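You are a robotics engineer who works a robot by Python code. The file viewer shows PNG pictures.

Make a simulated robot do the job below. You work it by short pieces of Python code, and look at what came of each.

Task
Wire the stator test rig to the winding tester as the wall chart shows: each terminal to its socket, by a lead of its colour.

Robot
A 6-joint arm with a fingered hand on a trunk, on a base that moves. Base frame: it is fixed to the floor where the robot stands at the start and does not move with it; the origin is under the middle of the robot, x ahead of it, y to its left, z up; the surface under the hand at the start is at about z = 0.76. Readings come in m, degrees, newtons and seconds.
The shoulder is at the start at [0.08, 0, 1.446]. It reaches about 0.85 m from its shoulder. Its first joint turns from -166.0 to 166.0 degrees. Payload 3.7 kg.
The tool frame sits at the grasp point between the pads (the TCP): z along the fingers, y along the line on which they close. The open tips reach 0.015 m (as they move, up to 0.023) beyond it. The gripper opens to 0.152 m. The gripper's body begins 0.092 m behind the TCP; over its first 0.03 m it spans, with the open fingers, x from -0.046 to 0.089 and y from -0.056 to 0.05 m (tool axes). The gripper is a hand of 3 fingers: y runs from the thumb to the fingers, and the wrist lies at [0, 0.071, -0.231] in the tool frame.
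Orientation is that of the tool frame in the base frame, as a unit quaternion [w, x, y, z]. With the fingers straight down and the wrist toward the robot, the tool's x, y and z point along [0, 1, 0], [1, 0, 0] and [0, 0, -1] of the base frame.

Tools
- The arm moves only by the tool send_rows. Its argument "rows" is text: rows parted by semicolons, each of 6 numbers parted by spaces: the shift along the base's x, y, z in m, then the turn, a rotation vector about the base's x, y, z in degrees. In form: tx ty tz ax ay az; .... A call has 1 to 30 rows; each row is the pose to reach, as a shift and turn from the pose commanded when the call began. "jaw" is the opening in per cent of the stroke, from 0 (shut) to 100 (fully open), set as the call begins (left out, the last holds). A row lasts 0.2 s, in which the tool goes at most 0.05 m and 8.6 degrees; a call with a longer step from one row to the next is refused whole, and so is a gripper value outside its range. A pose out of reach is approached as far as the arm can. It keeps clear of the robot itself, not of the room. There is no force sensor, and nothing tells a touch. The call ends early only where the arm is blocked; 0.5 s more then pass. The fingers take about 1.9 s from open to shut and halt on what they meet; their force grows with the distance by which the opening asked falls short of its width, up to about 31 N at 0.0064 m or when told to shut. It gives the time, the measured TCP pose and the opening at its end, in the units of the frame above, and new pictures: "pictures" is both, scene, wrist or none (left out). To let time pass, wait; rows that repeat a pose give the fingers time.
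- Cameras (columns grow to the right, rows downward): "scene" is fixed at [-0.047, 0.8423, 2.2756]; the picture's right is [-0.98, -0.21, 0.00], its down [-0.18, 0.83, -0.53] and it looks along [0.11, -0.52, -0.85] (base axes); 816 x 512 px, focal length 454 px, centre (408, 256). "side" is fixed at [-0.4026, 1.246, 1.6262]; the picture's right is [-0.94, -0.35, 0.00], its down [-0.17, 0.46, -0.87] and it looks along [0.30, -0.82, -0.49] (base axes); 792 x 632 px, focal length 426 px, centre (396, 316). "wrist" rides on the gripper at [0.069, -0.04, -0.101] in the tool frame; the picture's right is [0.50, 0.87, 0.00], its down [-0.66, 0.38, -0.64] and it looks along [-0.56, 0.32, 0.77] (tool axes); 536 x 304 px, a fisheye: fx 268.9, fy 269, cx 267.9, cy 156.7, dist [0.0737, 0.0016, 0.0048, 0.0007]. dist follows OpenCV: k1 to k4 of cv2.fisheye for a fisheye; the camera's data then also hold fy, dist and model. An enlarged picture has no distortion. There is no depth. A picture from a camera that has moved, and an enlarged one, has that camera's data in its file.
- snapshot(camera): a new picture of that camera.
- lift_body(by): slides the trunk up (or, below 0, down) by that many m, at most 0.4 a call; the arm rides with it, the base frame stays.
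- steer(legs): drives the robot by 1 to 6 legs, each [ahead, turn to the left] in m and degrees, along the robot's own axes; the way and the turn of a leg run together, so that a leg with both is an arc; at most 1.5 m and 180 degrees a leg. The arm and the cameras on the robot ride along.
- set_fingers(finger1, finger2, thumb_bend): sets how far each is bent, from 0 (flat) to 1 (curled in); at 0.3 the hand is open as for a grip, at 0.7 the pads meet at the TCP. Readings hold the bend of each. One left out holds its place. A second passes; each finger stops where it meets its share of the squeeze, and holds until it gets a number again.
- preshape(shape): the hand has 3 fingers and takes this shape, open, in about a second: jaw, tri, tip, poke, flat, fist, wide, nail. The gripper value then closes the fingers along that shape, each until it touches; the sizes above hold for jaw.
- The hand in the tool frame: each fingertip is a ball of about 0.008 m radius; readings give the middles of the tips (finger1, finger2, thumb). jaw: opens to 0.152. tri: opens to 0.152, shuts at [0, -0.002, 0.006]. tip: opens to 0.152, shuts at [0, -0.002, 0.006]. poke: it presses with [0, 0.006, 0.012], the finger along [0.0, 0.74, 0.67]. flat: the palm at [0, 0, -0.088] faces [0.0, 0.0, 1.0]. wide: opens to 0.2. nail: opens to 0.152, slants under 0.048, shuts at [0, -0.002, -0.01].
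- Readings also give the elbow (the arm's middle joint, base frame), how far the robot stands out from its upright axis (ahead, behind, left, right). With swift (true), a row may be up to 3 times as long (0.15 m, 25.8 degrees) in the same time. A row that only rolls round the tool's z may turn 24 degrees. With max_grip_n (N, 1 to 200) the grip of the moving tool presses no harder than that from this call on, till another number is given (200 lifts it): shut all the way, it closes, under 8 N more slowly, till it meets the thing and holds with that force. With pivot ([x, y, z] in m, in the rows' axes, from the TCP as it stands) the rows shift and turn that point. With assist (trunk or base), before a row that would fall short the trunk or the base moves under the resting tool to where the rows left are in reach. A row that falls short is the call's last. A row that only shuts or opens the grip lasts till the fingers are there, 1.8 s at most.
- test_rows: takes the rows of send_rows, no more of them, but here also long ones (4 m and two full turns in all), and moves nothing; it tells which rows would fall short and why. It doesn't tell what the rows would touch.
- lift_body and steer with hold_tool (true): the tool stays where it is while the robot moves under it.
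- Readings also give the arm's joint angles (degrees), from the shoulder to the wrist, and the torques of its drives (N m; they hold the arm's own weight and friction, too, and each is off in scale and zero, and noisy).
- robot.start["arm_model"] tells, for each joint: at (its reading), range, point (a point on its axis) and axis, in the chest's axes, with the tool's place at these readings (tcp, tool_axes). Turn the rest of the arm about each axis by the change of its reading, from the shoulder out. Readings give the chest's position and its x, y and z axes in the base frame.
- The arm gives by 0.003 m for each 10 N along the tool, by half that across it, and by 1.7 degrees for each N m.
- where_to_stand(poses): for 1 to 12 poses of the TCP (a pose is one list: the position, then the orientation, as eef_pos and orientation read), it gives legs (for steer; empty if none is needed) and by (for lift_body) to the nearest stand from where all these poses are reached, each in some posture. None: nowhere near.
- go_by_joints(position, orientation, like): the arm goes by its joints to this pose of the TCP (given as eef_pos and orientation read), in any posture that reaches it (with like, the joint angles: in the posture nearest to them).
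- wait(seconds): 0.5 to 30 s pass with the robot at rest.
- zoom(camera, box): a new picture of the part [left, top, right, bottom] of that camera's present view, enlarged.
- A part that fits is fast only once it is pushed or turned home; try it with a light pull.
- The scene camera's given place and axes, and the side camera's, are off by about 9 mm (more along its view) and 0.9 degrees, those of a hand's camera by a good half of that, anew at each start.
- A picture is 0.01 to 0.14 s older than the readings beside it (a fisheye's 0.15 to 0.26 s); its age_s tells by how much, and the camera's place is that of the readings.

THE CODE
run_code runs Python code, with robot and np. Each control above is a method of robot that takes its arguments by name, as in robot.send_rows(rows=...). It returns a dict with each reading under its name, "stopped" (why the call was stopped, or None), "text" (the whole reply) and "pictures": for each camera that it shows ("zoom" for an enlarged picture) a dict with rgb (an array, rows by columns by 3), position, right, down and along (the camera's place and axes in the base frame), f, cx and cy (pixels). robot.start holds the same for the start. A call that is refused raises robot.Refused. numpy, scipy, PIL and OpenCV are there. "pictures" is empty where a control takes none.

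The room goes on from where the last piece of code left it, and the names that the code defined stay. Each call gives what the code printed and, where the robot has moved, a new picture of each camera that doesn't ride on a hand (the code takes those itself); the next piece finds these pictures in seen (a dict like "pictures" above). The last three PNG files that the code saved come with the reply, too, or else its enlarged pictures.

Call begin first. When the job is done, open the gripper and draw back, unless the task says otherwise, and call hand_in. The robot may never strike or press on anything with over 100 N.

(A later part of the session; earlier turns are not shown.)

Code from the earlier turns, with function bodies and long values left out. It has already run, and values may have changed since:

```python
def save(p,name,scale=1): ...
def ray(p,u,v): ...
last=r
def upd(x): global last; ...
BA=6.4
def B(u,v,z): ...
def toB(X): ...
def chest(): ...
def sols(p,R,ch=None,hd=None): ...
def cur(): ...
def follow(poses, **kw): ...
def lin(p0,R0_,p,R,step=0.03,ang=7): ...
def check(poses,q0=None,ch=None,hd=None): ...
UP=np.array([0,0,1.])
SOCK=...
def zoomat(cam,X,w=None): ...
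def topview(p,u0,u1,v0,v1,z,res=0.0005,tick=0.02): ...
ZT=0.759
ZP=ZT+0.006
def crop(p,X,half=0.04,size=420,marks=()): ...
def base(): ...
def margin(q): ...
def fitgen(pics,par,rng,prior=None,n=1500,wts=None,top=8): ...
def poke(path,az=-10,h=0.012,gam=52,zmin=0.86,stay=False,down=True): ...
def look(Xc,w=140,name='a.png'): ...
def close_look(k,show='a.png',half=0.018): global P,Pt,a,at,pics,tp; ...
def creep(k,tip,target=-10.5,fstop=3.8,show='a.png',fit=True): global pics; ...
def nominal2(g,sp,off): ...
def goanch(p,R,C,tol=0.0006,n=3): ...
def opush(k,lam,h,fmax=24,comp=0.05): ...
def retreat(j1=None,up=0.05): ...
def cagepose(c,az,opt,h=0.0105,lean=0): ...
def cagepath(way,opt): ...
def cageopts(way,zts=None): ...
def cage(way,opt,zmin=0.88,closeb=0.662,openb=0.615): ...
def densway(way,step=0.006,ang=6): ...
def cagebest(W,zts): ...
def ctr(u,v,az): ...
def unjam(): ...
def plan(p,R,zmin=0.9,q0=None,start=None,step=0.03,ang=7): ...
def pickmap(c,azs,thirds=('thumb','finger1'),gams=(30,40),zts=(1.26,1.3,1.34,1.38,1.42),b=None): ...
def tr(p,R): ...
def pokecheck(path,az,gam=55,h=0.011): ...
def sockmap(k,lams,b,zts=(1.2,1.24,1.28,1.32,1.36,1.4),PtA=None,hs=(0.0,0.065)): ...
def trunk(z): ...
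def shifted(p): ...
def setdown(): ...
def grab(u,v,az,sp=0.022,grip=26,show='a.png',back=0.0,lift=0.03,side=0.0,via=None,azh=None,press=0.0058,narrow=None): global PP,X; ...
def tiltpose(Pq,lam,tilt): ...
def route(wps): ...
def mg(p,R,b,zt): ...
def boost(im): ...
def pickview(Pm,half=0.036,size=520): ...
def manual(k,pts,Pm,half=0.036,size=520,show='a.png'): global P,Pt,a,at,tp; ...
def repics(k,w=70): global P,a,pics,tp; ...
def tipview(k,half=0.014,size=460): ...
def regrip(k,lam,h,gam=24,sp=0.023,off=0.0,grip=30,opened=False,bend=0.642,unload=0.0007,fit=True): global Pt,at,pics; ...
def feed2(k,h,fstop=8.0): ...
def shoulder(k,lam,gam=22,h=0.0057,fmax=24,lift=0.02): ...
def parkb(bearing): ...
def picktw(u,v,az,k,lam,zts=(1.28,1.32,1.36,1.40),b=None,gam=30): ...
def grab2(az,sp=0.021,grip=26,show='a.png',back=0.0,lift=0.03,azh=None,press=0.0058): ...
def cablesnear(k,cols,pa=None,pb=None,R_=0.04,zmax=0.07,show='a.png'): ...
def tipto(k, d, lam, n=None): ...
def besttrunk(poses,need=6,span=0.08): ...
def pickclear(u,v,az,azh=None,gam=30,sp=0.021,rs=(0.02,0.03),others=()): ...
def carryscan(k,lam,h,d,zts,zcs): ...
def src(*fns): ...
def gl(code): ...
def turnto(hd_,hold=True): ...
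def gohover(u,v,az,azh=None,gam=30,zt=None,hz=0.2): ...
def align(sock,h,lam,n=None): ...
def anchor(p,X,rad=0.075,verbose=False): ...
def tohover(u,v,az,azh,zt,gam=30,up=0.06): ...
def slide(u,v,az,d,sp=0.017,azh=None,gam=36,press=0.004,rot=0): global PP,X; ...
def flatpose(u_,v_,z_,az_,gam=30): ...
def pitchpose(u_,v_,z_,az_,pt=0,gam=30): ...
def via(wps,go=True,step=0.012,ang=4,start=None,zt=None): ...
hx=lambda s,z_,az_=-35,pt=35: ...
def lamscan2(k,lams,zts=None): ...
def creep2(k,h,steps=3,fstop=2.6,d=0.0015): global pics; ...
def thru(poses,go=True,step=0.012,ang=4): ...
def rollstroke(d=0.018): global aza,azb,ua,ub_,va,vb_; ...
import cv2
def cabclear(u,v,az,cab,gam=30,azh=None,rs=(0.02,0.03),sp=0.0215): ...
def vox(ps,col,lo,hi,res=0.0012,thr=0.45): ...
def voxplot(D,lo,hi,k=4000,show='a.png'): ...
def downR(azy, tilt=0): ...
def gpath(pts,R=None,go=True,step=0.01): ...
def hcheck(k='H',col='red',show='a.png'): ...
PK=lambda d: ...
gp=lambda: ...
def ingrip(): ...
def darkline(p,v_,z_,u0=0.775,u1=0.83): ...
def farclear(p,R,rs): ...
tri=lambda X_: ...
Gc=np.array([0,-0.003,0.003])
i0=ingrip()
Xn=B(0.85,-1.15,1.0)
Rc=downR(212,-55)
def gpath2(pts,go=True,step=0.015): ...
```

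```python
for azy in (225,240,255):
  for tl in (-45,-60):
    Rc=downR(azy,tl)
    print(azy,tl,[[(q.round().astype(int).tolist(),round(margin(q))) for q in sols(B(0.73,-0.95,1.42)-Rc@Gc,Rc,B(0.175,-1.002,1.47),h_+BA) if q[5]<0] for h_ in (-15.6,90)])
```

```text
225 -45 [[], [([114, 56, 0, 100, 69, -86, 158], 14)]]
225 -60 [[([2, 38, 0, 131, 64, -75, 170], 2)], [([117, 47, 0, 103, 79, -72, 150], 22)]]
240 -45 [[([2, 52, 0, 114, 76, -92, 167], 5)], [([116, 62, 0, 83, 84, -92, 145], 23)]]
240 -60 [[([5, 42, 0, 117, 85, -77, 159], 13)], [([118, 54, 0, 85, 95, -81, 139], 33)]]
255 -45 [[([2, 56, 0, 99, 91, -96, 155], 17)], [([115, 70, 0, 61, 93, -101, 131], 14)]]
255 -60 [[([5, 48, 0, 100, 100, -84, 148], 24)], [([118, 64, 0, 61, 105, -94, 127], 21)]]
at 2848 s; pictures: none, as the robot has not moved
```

```python
Rc=downR(245,-58)
pts=[((0.84,-1.13,1.30),downR(210,-45)),((0.80,-1.08,1.39),downR(232,-55)),((0.73,-0.98,1.425),Rc)]
gpath2(pts)
print(last['joint angles'])
Xn=B(0.73,-0.98,1.2)
save(np.hstack([ingrip(),crop(zoomat('side',Xn,130),Xn,0.3,420)]),'a.png')
```

```text
{'ok': np.True_, 'margin': np.float64(16.4), 'clear': (0.09521064728196195, 'wall', 1), 'jump': 3, 'q': array([  8.8,  46.9,   0. , 109. ,  92.7, -82.4, 155.6])}
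[0.7, 0.7, 0.69] [ 0.7286 -0.9848  1.4253]
[9.0, 47.0, 0.0, 108.1, 93.5, -82.4, 155.2]
at 2855 s; pictures: scene, side, a.png
```

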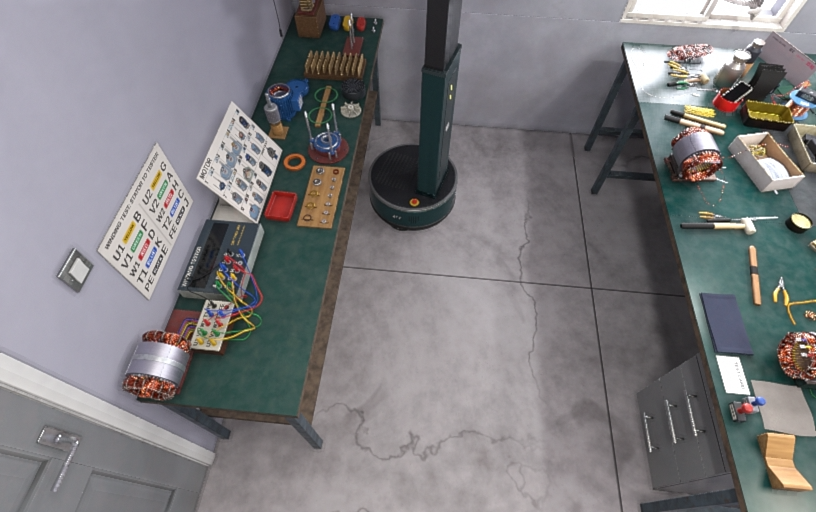

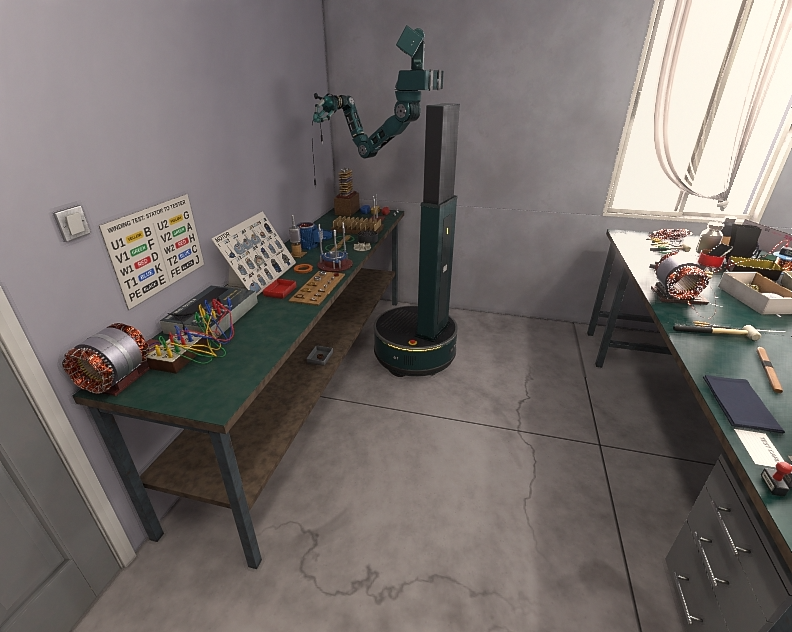

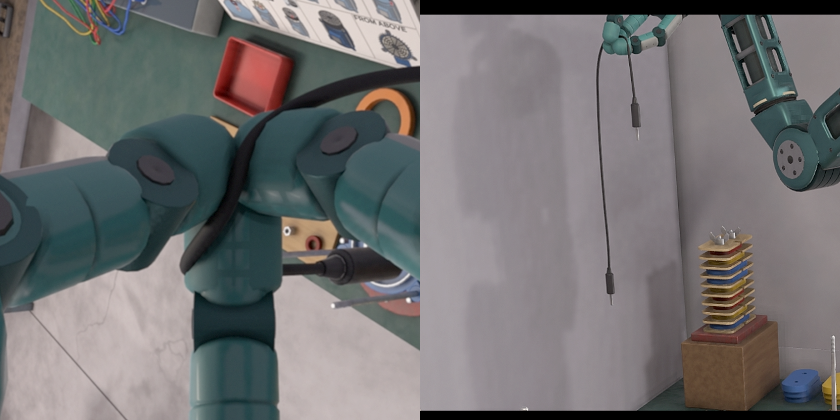

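```python
turnto(90.6,hold=True);print(toB(cur()[0]),last['bend'])
if abs(base()[2]-90.6)<0.9:
    x=upd(robot.steer(legs=[[1.06,0]]));print(x.get('stopped'),np.round(base(),4),toB(cur()[0]),last['bend'])
Xn=cur()[0]-UP*0.2
save(np.hstack([ingrip(),crop(zoomat('side',Xn,200),Xn,0.3,420)]),'a.png')
```

```text
base [ 0.1741 -0.9998 91.1   ] None [121.6, 60.9, 0.0, 71.5, 100.6, -89.1, 133.2]
[ 0.7281 -0.9784  1.4249] [0.7, 0.7, 0.69]
None [ 0.147   0.0547 91.7   ] [0.699  0.0859 1.4239] [0.7, 0.7, 0.69]
at 2879 s; pictures: scene, side, a.png
```

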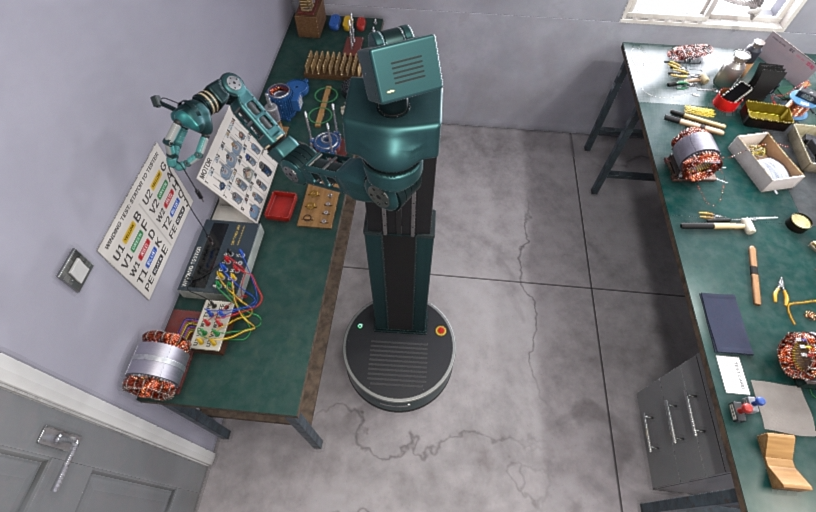

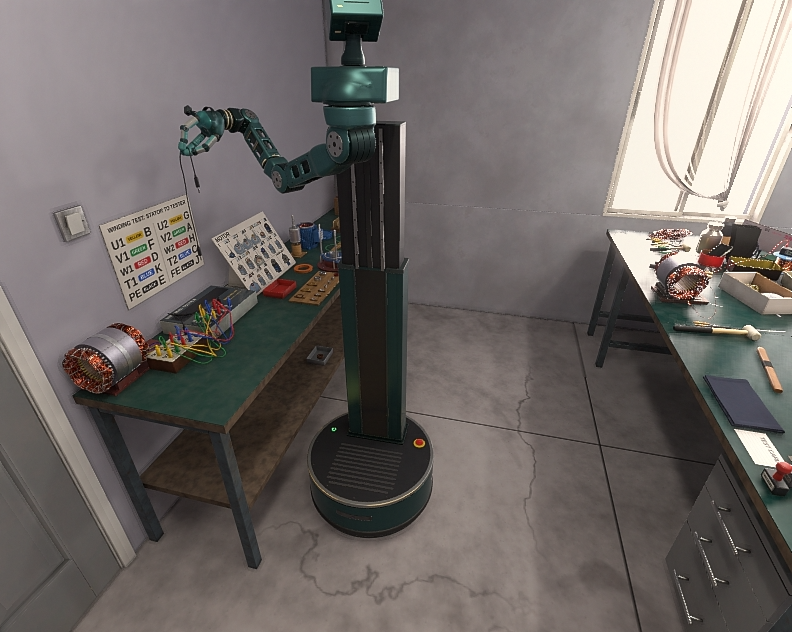

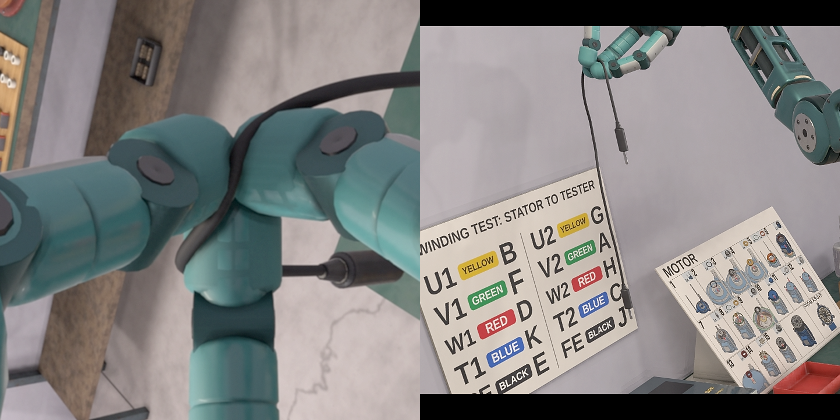

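```python
turnto(55,hold=True);print(toB(cur()[0]),last['bend'])
ch,hd=chest()
for azy,tl in ((235,-25),(250,-25),(265,-30)):
    R=downR(azy,tl);row=[]
    for (u_,v_,h_),zt in (((0.645,-0.08,0.378),1.47),((0.56,0.085,0.24),1.47),((0.54,0.0,0.15),1.40),((0.47,0.125,0.02),1.36)):
        row.append([(q.round().astype(int).tolist(),round(margin(q))) for q in sols(B(u_,v_,ZT+h_)-R@Gc,R,np.r_[ch[:2],zt],hd) if q[5]<0])
    print(azy,tl,row)
```

```text
base [ 0.1492  0.058  55.1   ] None [86.2, 54.2, 0.0, 88.7, 101.2, -88.1, 143.7]
[0.6988 0.0878 1.4246] [0.7, 0.7, 0.69]
235 -25 [[([99, 39, 0, 78, 71, -108, 113], 7)], [([88, 5, 0, 103, 65, -95, 107], 20)], [([101, 11, 0, 91, 67, -104, 96], 11)], [([91, -11, 0, 96, 65, -89, 85], 26)]]
250 -25 [[], [([87, 12, 0, 94, 68, -107, 100], 8)], [], [([90, -4, 0, 89, 63, -101, 79], 14)]]
265 -30 [[], [], [], [([89, 5, 0, 76, 63, -113, 70], 2)]]
at 2886 s; pictures: scene, side
```

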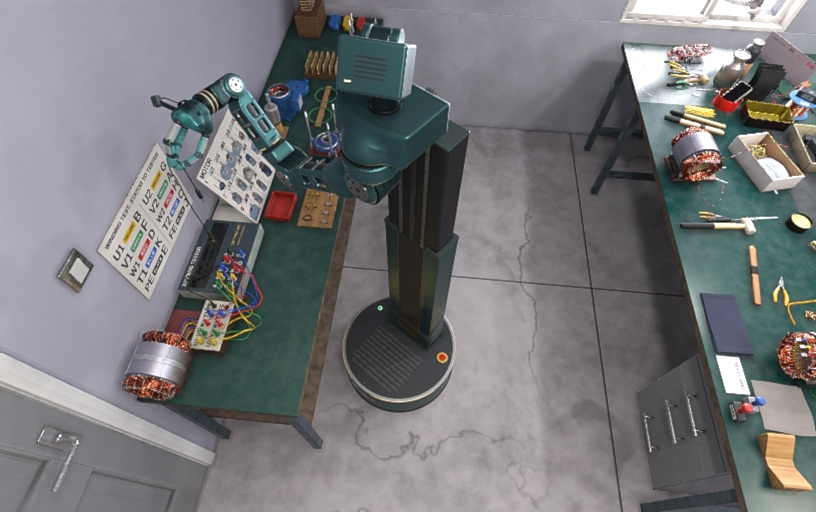

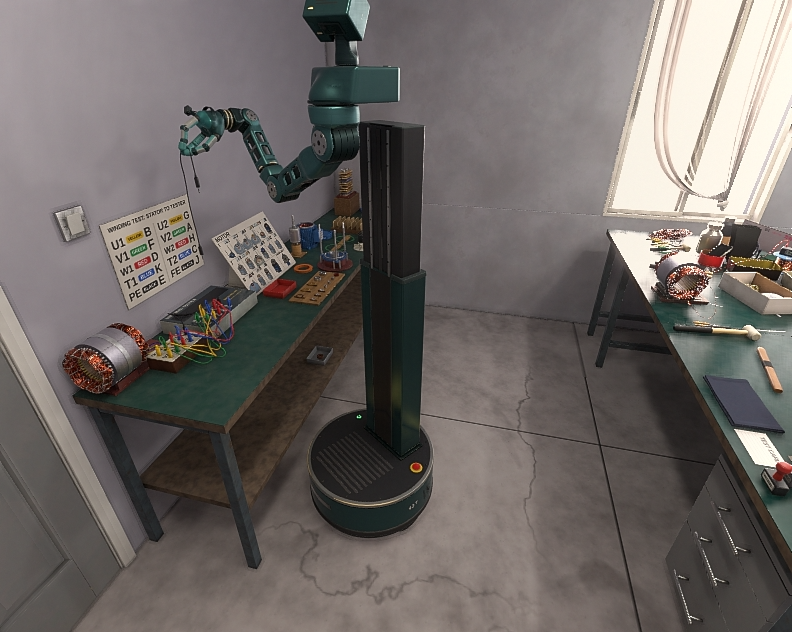

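```python
pa=zoomat('side',B(0.62,0.05,ZT),190);pb=zoomat('scene',B(0.62,0.05,ZT),190)
save(np.hstack([topview(p,0.42,0.80,-0.24,0.32,ZP,0.0008) for p in (pa,pb)]),'a.png')
look(SOCK['FE']+UP*0.015,60,'b.png')
```

```text
at 2886 s; pictures: a.png, b.png
```

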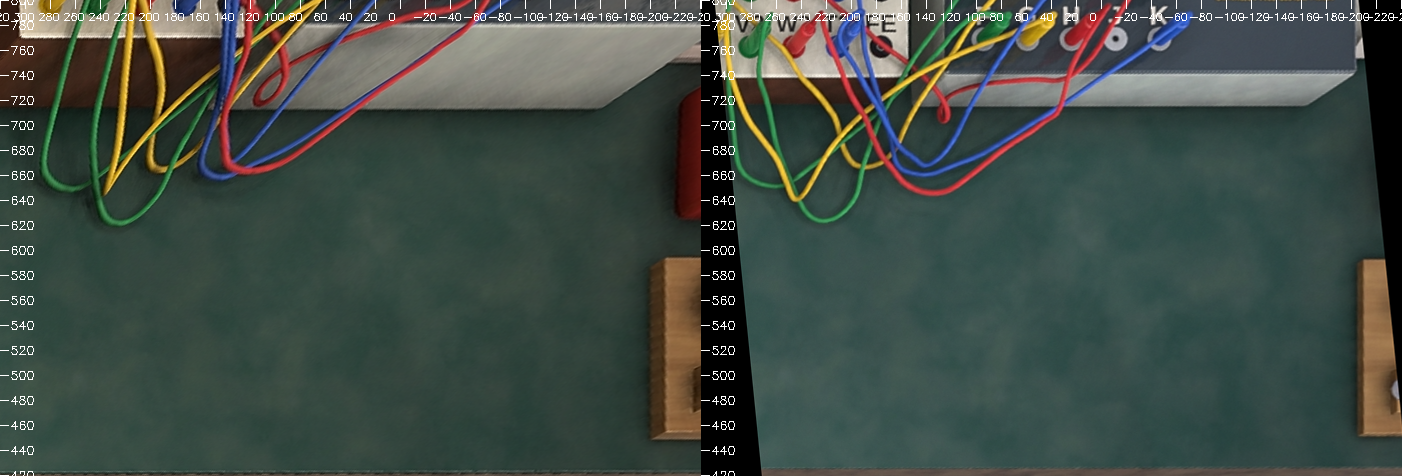

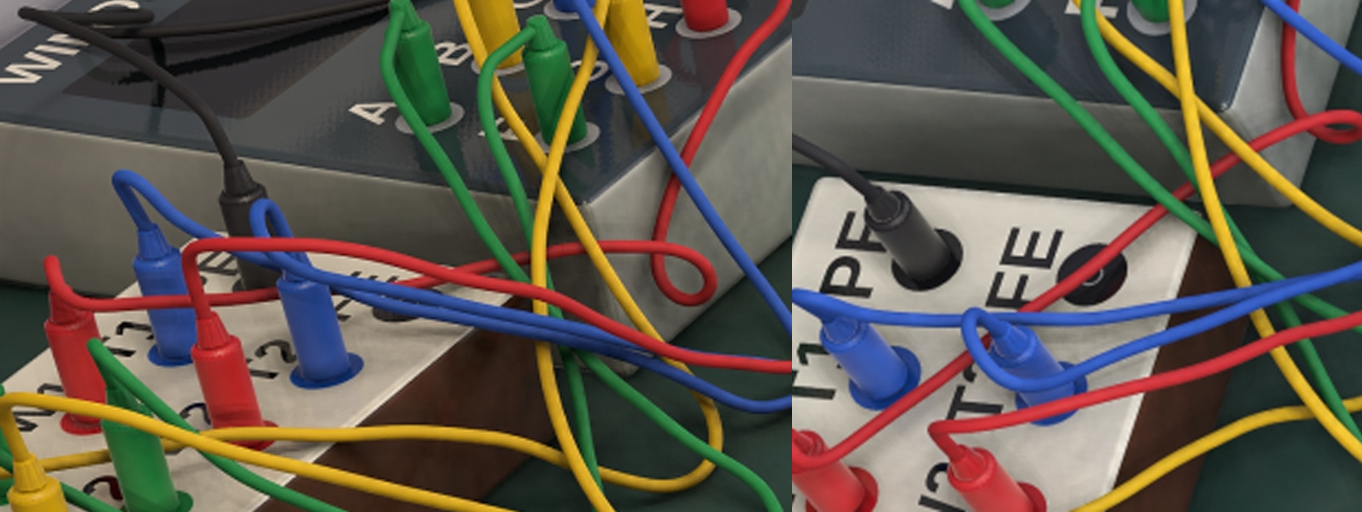

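```python
Rl=downR(220,-25)
gpath2([((0.66,-0.02,1.30),downR(228,-40)),((0.635,-0.07,ZT+0.41),Rl)],step=0.012)
upd(robot.wait(seconds=2))
Xn=B(0.64,-0.07,0.93);look(Xn,200,'a.png')
```

```text
{'ok': np.True_, 'margin': np.float64(13.2), 'clear': (0.19595122579627203, 'wall', 1), 'jump': 2, 'q': array([  98.6,   33. ,    0. ,   98.6,   66.9, -101.8,  130.7])}
[0.7, 0.7, 0.69] [ 0.6307 -0.0714  1.1715]
at 2895 s; pictures: scene, side, a.png
```

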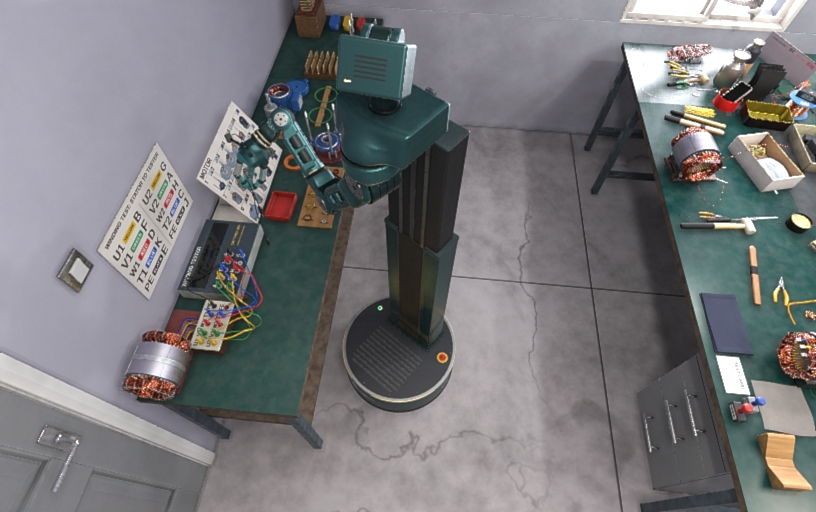

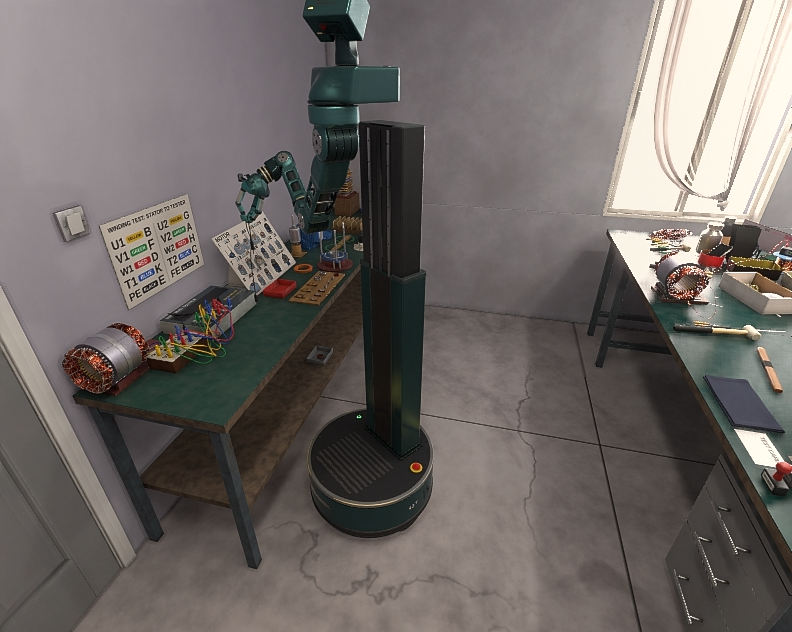

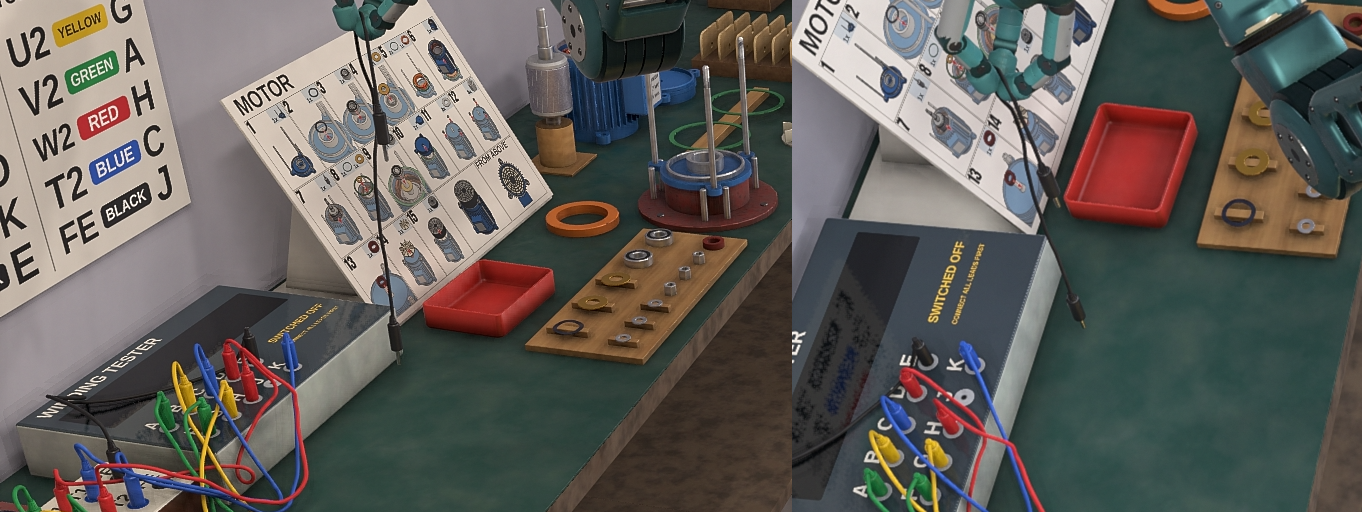

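```python
print(base(), toB(cur()[0]), chest()[0], last['joint angles'], last['bend'])
look(B(0.60,0.0,ZT+0.2),320)
pts=[(0.635,-0.07,ZT+0.375),(0.615,-0.035,ZT+.36),(0.585,0.02,ZT+.31),(0.55,0.085,ZT+.24),(0.54,0.11,ZT+.19)]
gpath(pts,Rl,go=False)
```

```text
(np.float64(0.14919843259990256), np.float64(0.05803066180677536), 55.1) [ 0.6307 -0.0717  1.1714] [0.1402 0.0728 1.4693] [98.6, 32.7, 0.0, 99.0, 66.9, -101.6, 130.6] [0.7, 0.7, 0.69]
{'ok': np.True_, 'margin': np.float64(13.7), 'clear': (0.2437330780606372, 'table', 0), 'jump': 2, 'q': array([ 83.4,  -8.2,   0. , 106.5,  61. , -74.3, 107.2])}
at 2895 s; pictures: a.png
```

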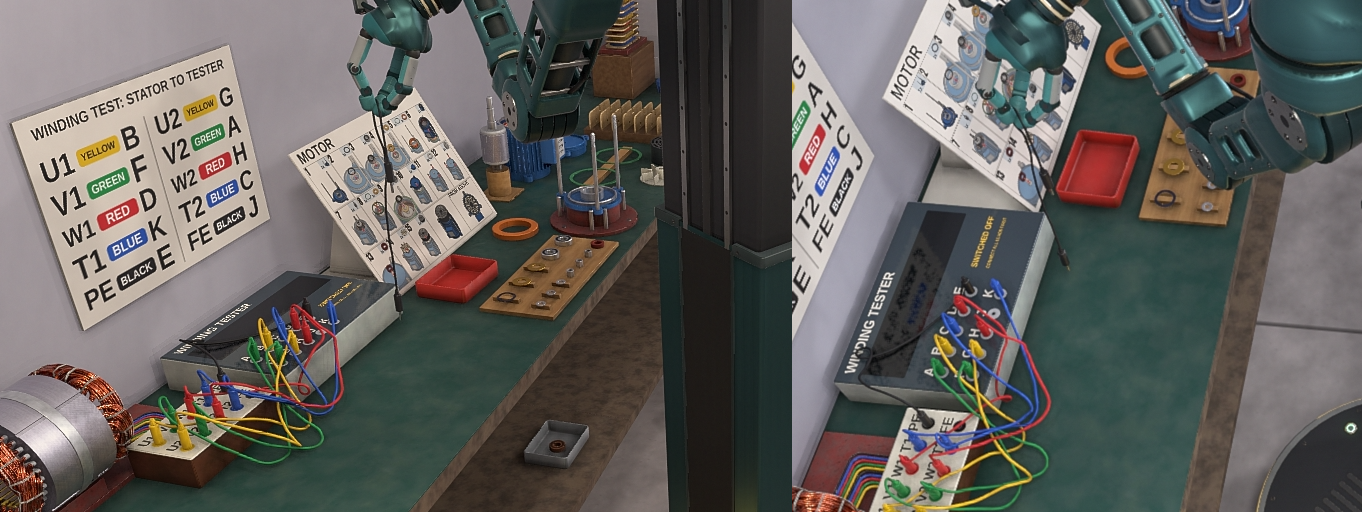

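```python
gpath(pts[:3],Rl)
look(B(0.60,0.0,ZT+0.12),220)
```

```text
{'ok': np.True_, 'margin': np.float64(13.7), 'clear': (0.2585111533458019, 'wall', 1), 'jump': 2, 'q': array([ 93.3,  10.6,   0. , 111.5,  62.8, -93.9, 123.8])}
[0.7, 0.7, 0.69] [0.5825 0.0158 1.0687]
at 2900 s; pictures: scene, side, a.png
```

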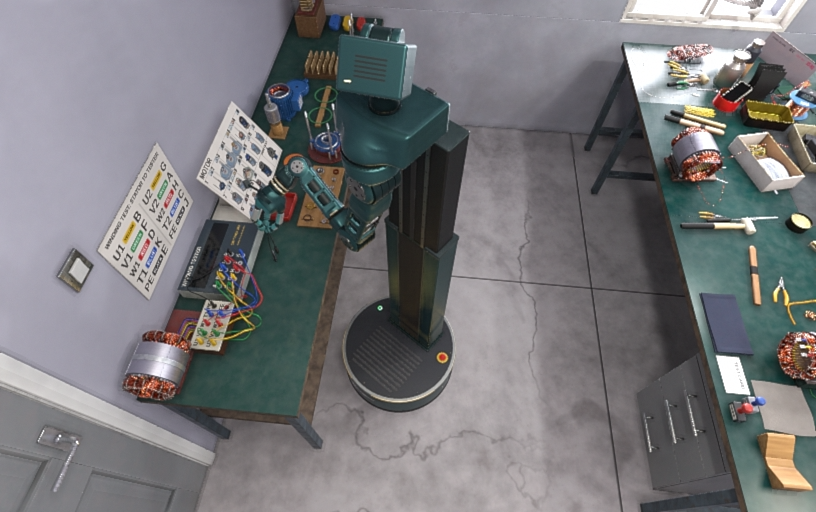

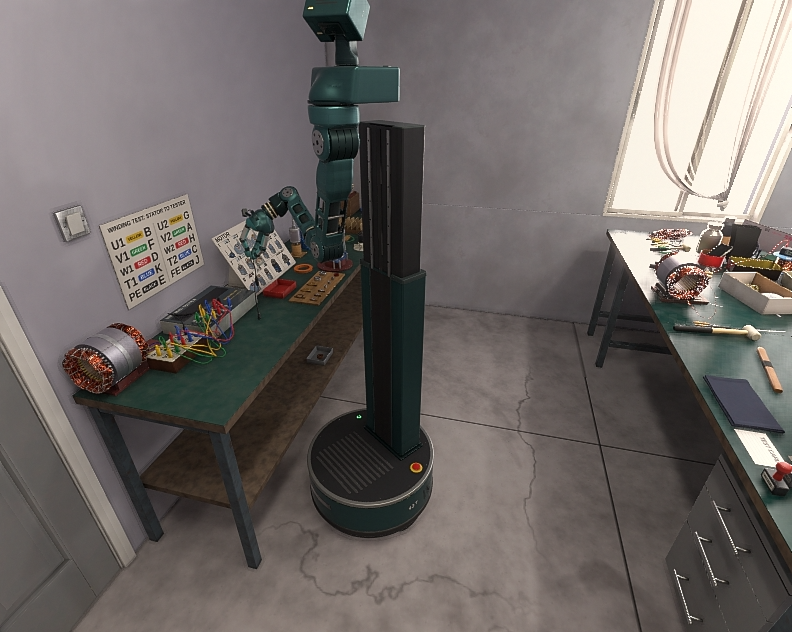

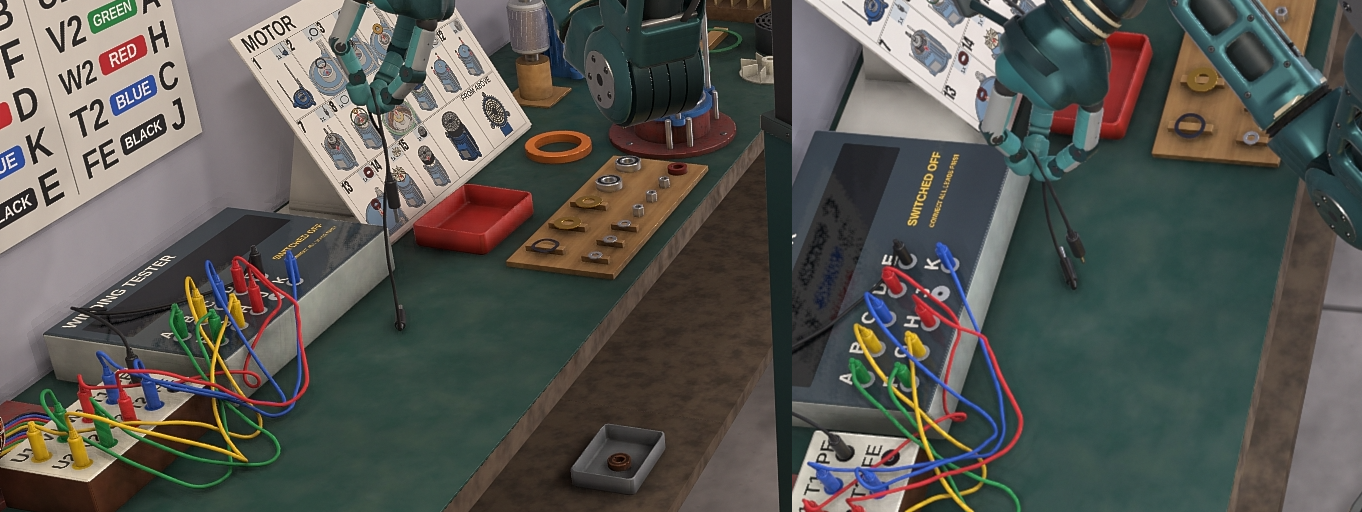

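```python
look(B(0.60,0.0,ZT+0.05),90,'b.png')
gpath(pts[3:4],Rl)
look(B(0.58,0.03,ZT+0.08),150)
```

```text
{'ok': np.True_, 'margin': np.float64(22.0), 'clear': (0.29375255489924074, 'table', 0), 'jump': 1, 'q': array([ 87.1,  -3.7,   0. , 112.9,  60.3, -82.8, 115.2])}
[0.71, 0.7, 0.69] [0.5454 0.0819 1.002 ]
at 2903 s; pictures: scene, side, b.png, a.png
```

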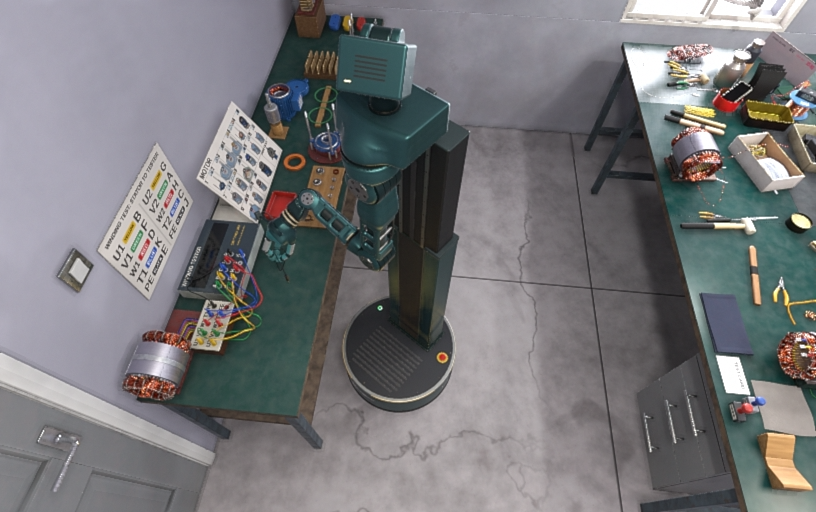

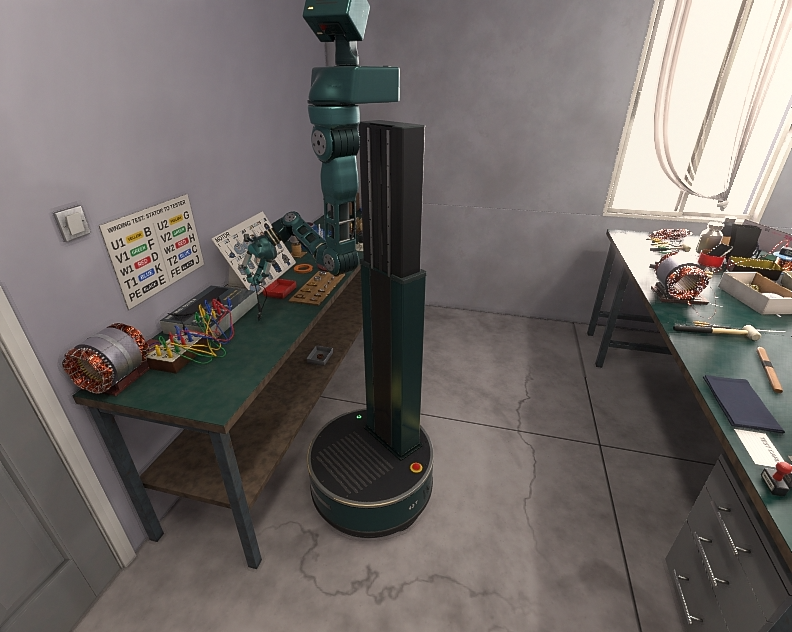

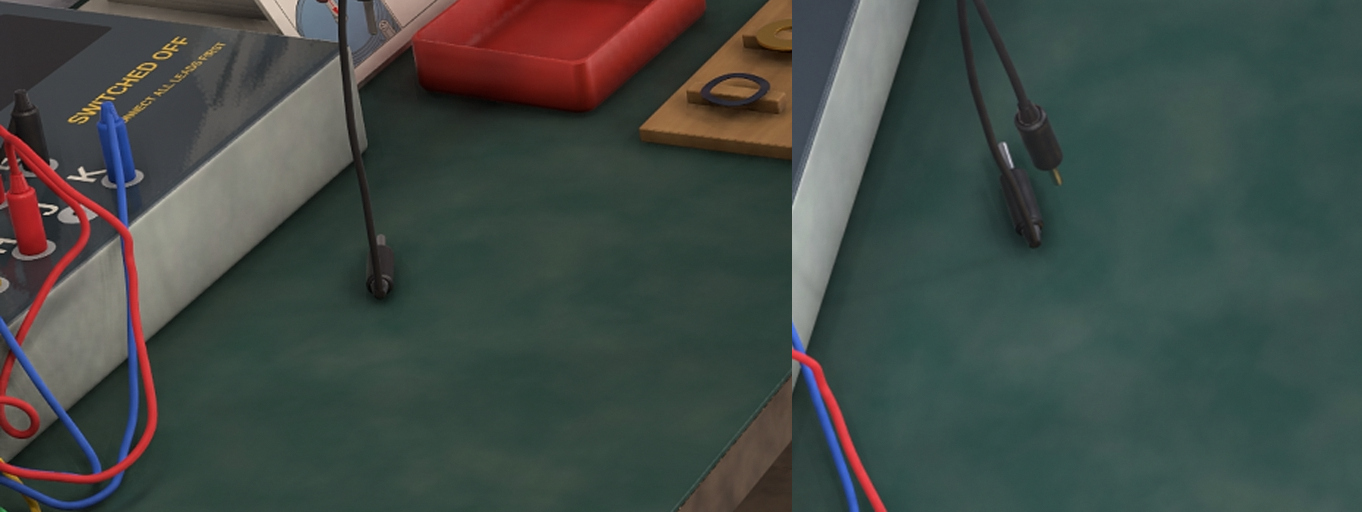

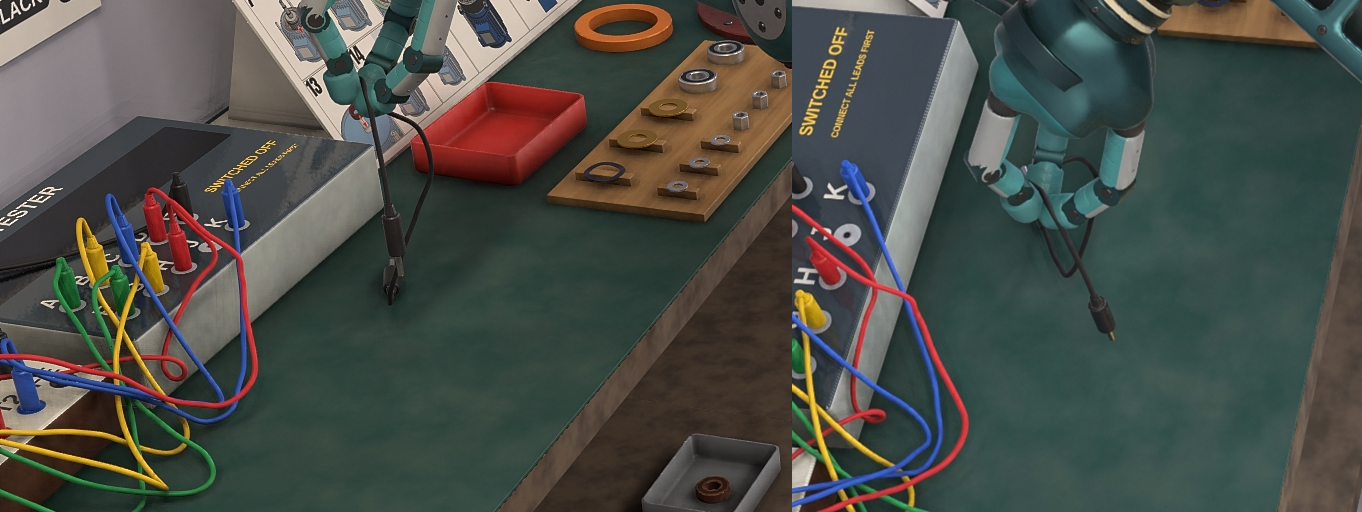

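```python
trunk(1.41)
gpath([(0.53,0.14,ZT+0.225),(0.51,0.19,ZT+0.195),(0.505,0.205,ZT+0.175)],Rl)
look(B(0.56,0.08,ZT+0.08),180)
```

```text
trunk 1.412 [87.3, -0.8, 0.0, 122.9, 59.7, -89.3, 126.2]
{'ok': np.True_, 'margin': np.float64(16.1), 'clear': (0.22873870022672332, 'table', 0), 'jump': 2, 'q': array([ 62.1, -18.5,   0. , 124.2,  49.1, -61.3, 126.6])}
[0.71, 0.7, 0.69] [0.5035 0.202  0.9344]
at 2909 s; pictures: scene, side, a.png
```

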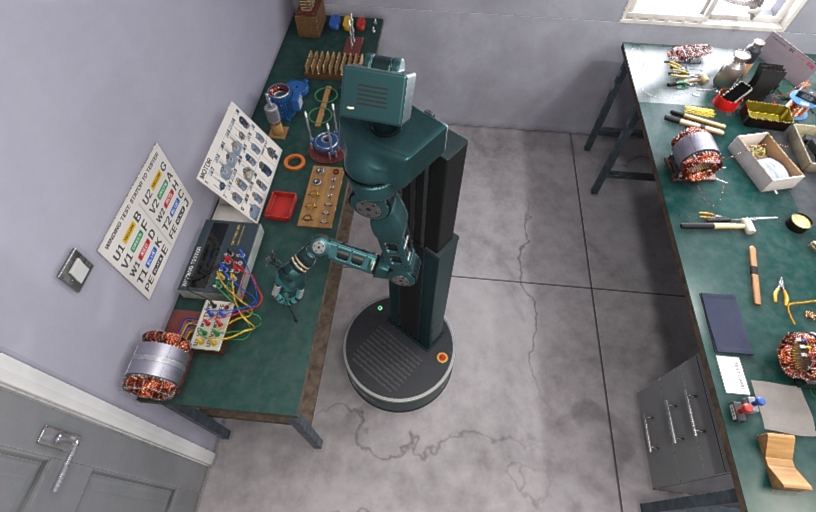

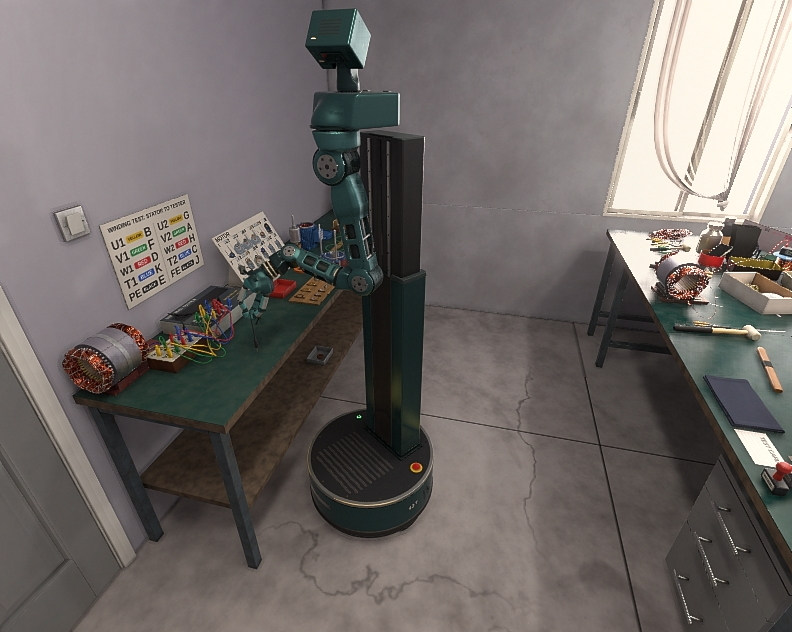

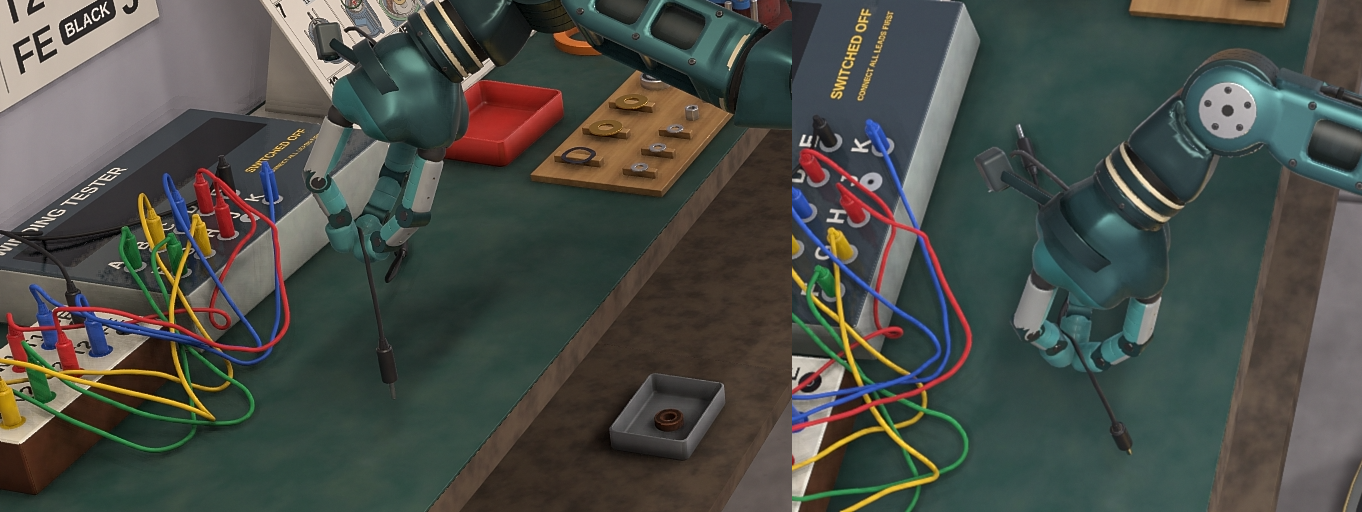

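```python
w=robot.snapshot(camera='wrist')['pictures']['wrist'];save(cv2.resize(w['rgb'],None,fx=2,fy=2),'b.png')
s1,s2=look(B(0.56,0.08,ZT+0.04),130)
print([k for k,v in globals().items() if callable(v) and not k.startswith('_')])
```

```text
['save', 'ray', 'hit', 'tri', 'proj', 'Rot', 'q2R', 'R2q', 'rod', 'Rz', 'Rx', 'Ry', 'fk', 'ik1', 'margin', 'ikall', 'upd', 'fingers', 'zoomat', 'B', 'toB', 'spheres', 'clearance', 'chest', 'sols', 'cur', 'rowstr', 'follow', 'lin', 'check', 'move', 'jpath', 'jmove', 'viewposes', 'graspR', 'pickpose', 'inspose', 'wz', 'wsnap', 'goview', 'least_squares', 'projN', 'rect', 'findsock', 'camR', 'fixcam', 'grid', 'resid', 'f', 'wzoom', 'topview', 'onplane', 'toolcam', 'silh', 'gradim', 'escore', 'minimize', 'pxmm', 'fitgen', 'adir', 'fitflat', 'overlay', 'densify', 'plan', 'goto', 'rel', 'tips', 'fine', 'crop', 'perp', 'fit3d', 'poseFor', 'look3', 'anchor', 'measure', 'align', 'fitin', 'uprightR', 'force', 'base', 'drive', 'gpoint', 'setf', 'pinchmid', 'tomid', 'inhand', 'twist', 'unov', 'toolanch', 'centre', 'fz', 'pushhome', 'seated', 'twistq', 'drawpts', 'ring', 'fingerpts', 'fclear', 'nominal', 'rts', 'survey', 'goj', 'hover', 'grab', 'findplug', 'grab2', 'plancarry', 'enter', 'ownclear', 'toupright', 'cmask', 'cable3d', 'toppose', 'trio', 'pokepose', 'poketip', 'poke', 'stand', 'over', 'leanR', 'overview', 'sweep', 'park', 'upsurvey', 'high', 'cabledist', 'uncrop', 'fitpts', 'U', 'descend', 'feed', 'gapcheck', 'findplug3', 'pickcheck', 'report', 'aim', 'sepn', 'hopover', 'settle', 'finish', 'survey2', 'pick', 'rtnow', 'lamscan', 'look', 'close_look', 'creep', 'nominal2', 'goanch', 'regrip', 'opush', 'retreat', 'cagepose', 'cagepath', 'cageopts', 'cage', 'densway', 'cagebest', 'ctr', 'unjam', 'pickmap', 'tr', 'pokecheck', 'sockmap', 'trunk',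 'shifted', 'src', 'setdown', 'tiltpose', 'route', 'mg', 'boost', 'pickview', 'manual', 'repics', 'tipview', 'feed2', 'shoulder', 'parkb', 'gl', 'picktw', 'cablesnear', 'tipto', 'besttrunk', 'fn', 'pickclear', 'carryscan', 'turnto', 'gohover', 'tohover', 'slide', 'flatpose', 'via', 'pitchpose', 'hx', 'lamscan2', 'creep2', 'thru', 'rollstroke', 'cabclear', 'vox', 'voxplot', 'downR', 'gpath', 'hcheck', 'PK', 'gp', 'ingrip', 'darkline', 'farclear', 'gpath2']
at 2909 s; pictures: b.png, a.png
```

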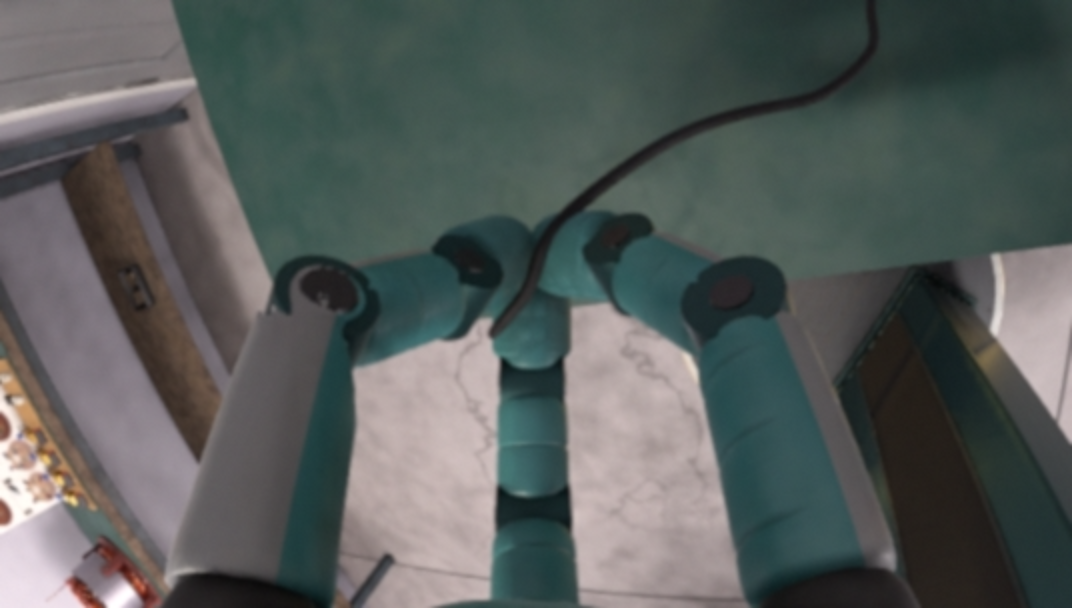

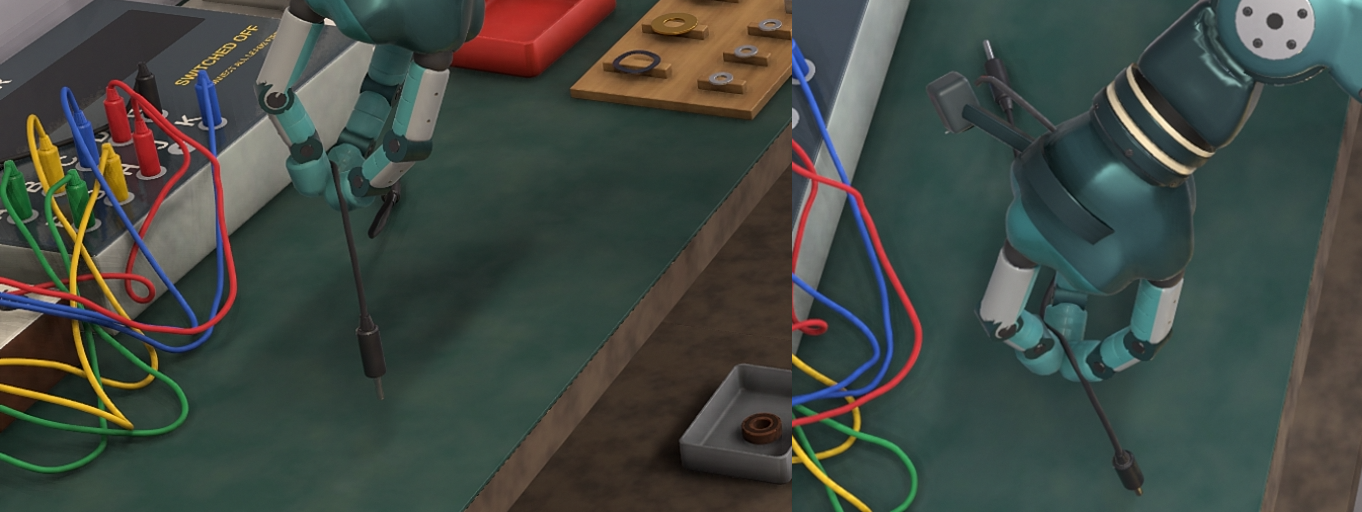

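```python
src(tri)
try:
    Xa=tri([(s1,(380,398+60)),(s2,(478,493))]);print(Xa)
except Exception as e: print(e)
gpath([(0.51,0.12,ZT+0.18),(0.53,0.04,ZT+0.18),(0.555,-0.03,ZT+0.175)],Rl,go=False)
```

```text
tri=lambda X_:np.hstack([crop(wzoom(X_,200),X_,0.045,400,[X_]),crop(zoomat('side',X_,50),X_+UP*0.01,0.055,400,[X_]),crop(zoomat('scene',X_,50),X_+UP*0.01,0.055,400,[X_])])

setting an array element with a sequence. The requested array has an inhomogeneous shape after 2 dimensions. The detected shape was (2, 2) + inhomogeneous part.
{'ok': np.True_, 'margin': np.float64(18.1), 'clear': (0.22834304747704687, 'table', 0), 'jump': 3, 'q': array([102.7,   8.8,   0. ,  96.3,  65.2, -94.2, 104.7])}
at 2909 s; pictures: none, as the robot has not moved
```

```python
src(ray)
def tri2(obs):
    A_=np.zeros((3,3));b_=np.zeros(3)
    for p,(x,y) in obs:
        d=np.array(p['along'])+np.array(p['right'])*(x-p['cx'])/p['f']+np.array(p['down'])*(y-p['cy'])/p['f'];d/=np.linalg.norm(d);M=np.eye(3)-np.outer(d,d);A_+=M;b_+=M@np.array(p['position'])
    return np.linalg.solve(A_,b_)
print(toB(tri2([(s1,(380,398+60)),(s2,(478,493))])), toB(tri2([(s1,(366,322+60)),(s2,(460,455))])))
gpath([(0.51,0.12,ZT+0.18),(0.53,0.04,ZT+0.18),(0.555,-0.03,ZT+0.175)],Rl)
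s1,s2=look(B(0.56,0.03,ZT+0.05),150)
```

```text
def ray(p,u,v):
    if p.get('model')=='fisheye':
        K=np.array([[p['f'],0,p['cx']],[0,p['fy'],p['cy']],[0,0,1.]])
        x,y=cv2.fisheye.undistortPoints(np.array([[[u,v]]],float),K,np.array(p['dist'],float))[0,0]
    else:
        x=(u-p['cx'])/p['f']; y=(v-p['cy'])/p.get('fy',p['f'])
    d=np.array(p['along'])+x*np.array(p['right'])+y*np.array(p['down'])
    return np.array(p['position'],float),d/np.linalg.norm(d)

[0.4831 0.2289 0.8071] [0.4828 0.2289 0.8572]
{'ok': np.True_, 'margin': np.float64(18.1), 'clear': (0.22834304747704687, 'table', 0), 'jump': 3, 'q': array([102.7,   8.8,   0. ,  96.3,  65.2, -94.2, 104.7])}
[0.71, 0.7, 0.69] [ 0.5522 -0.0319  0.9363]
at 2916 s; pictures: scene, side, a.png
```

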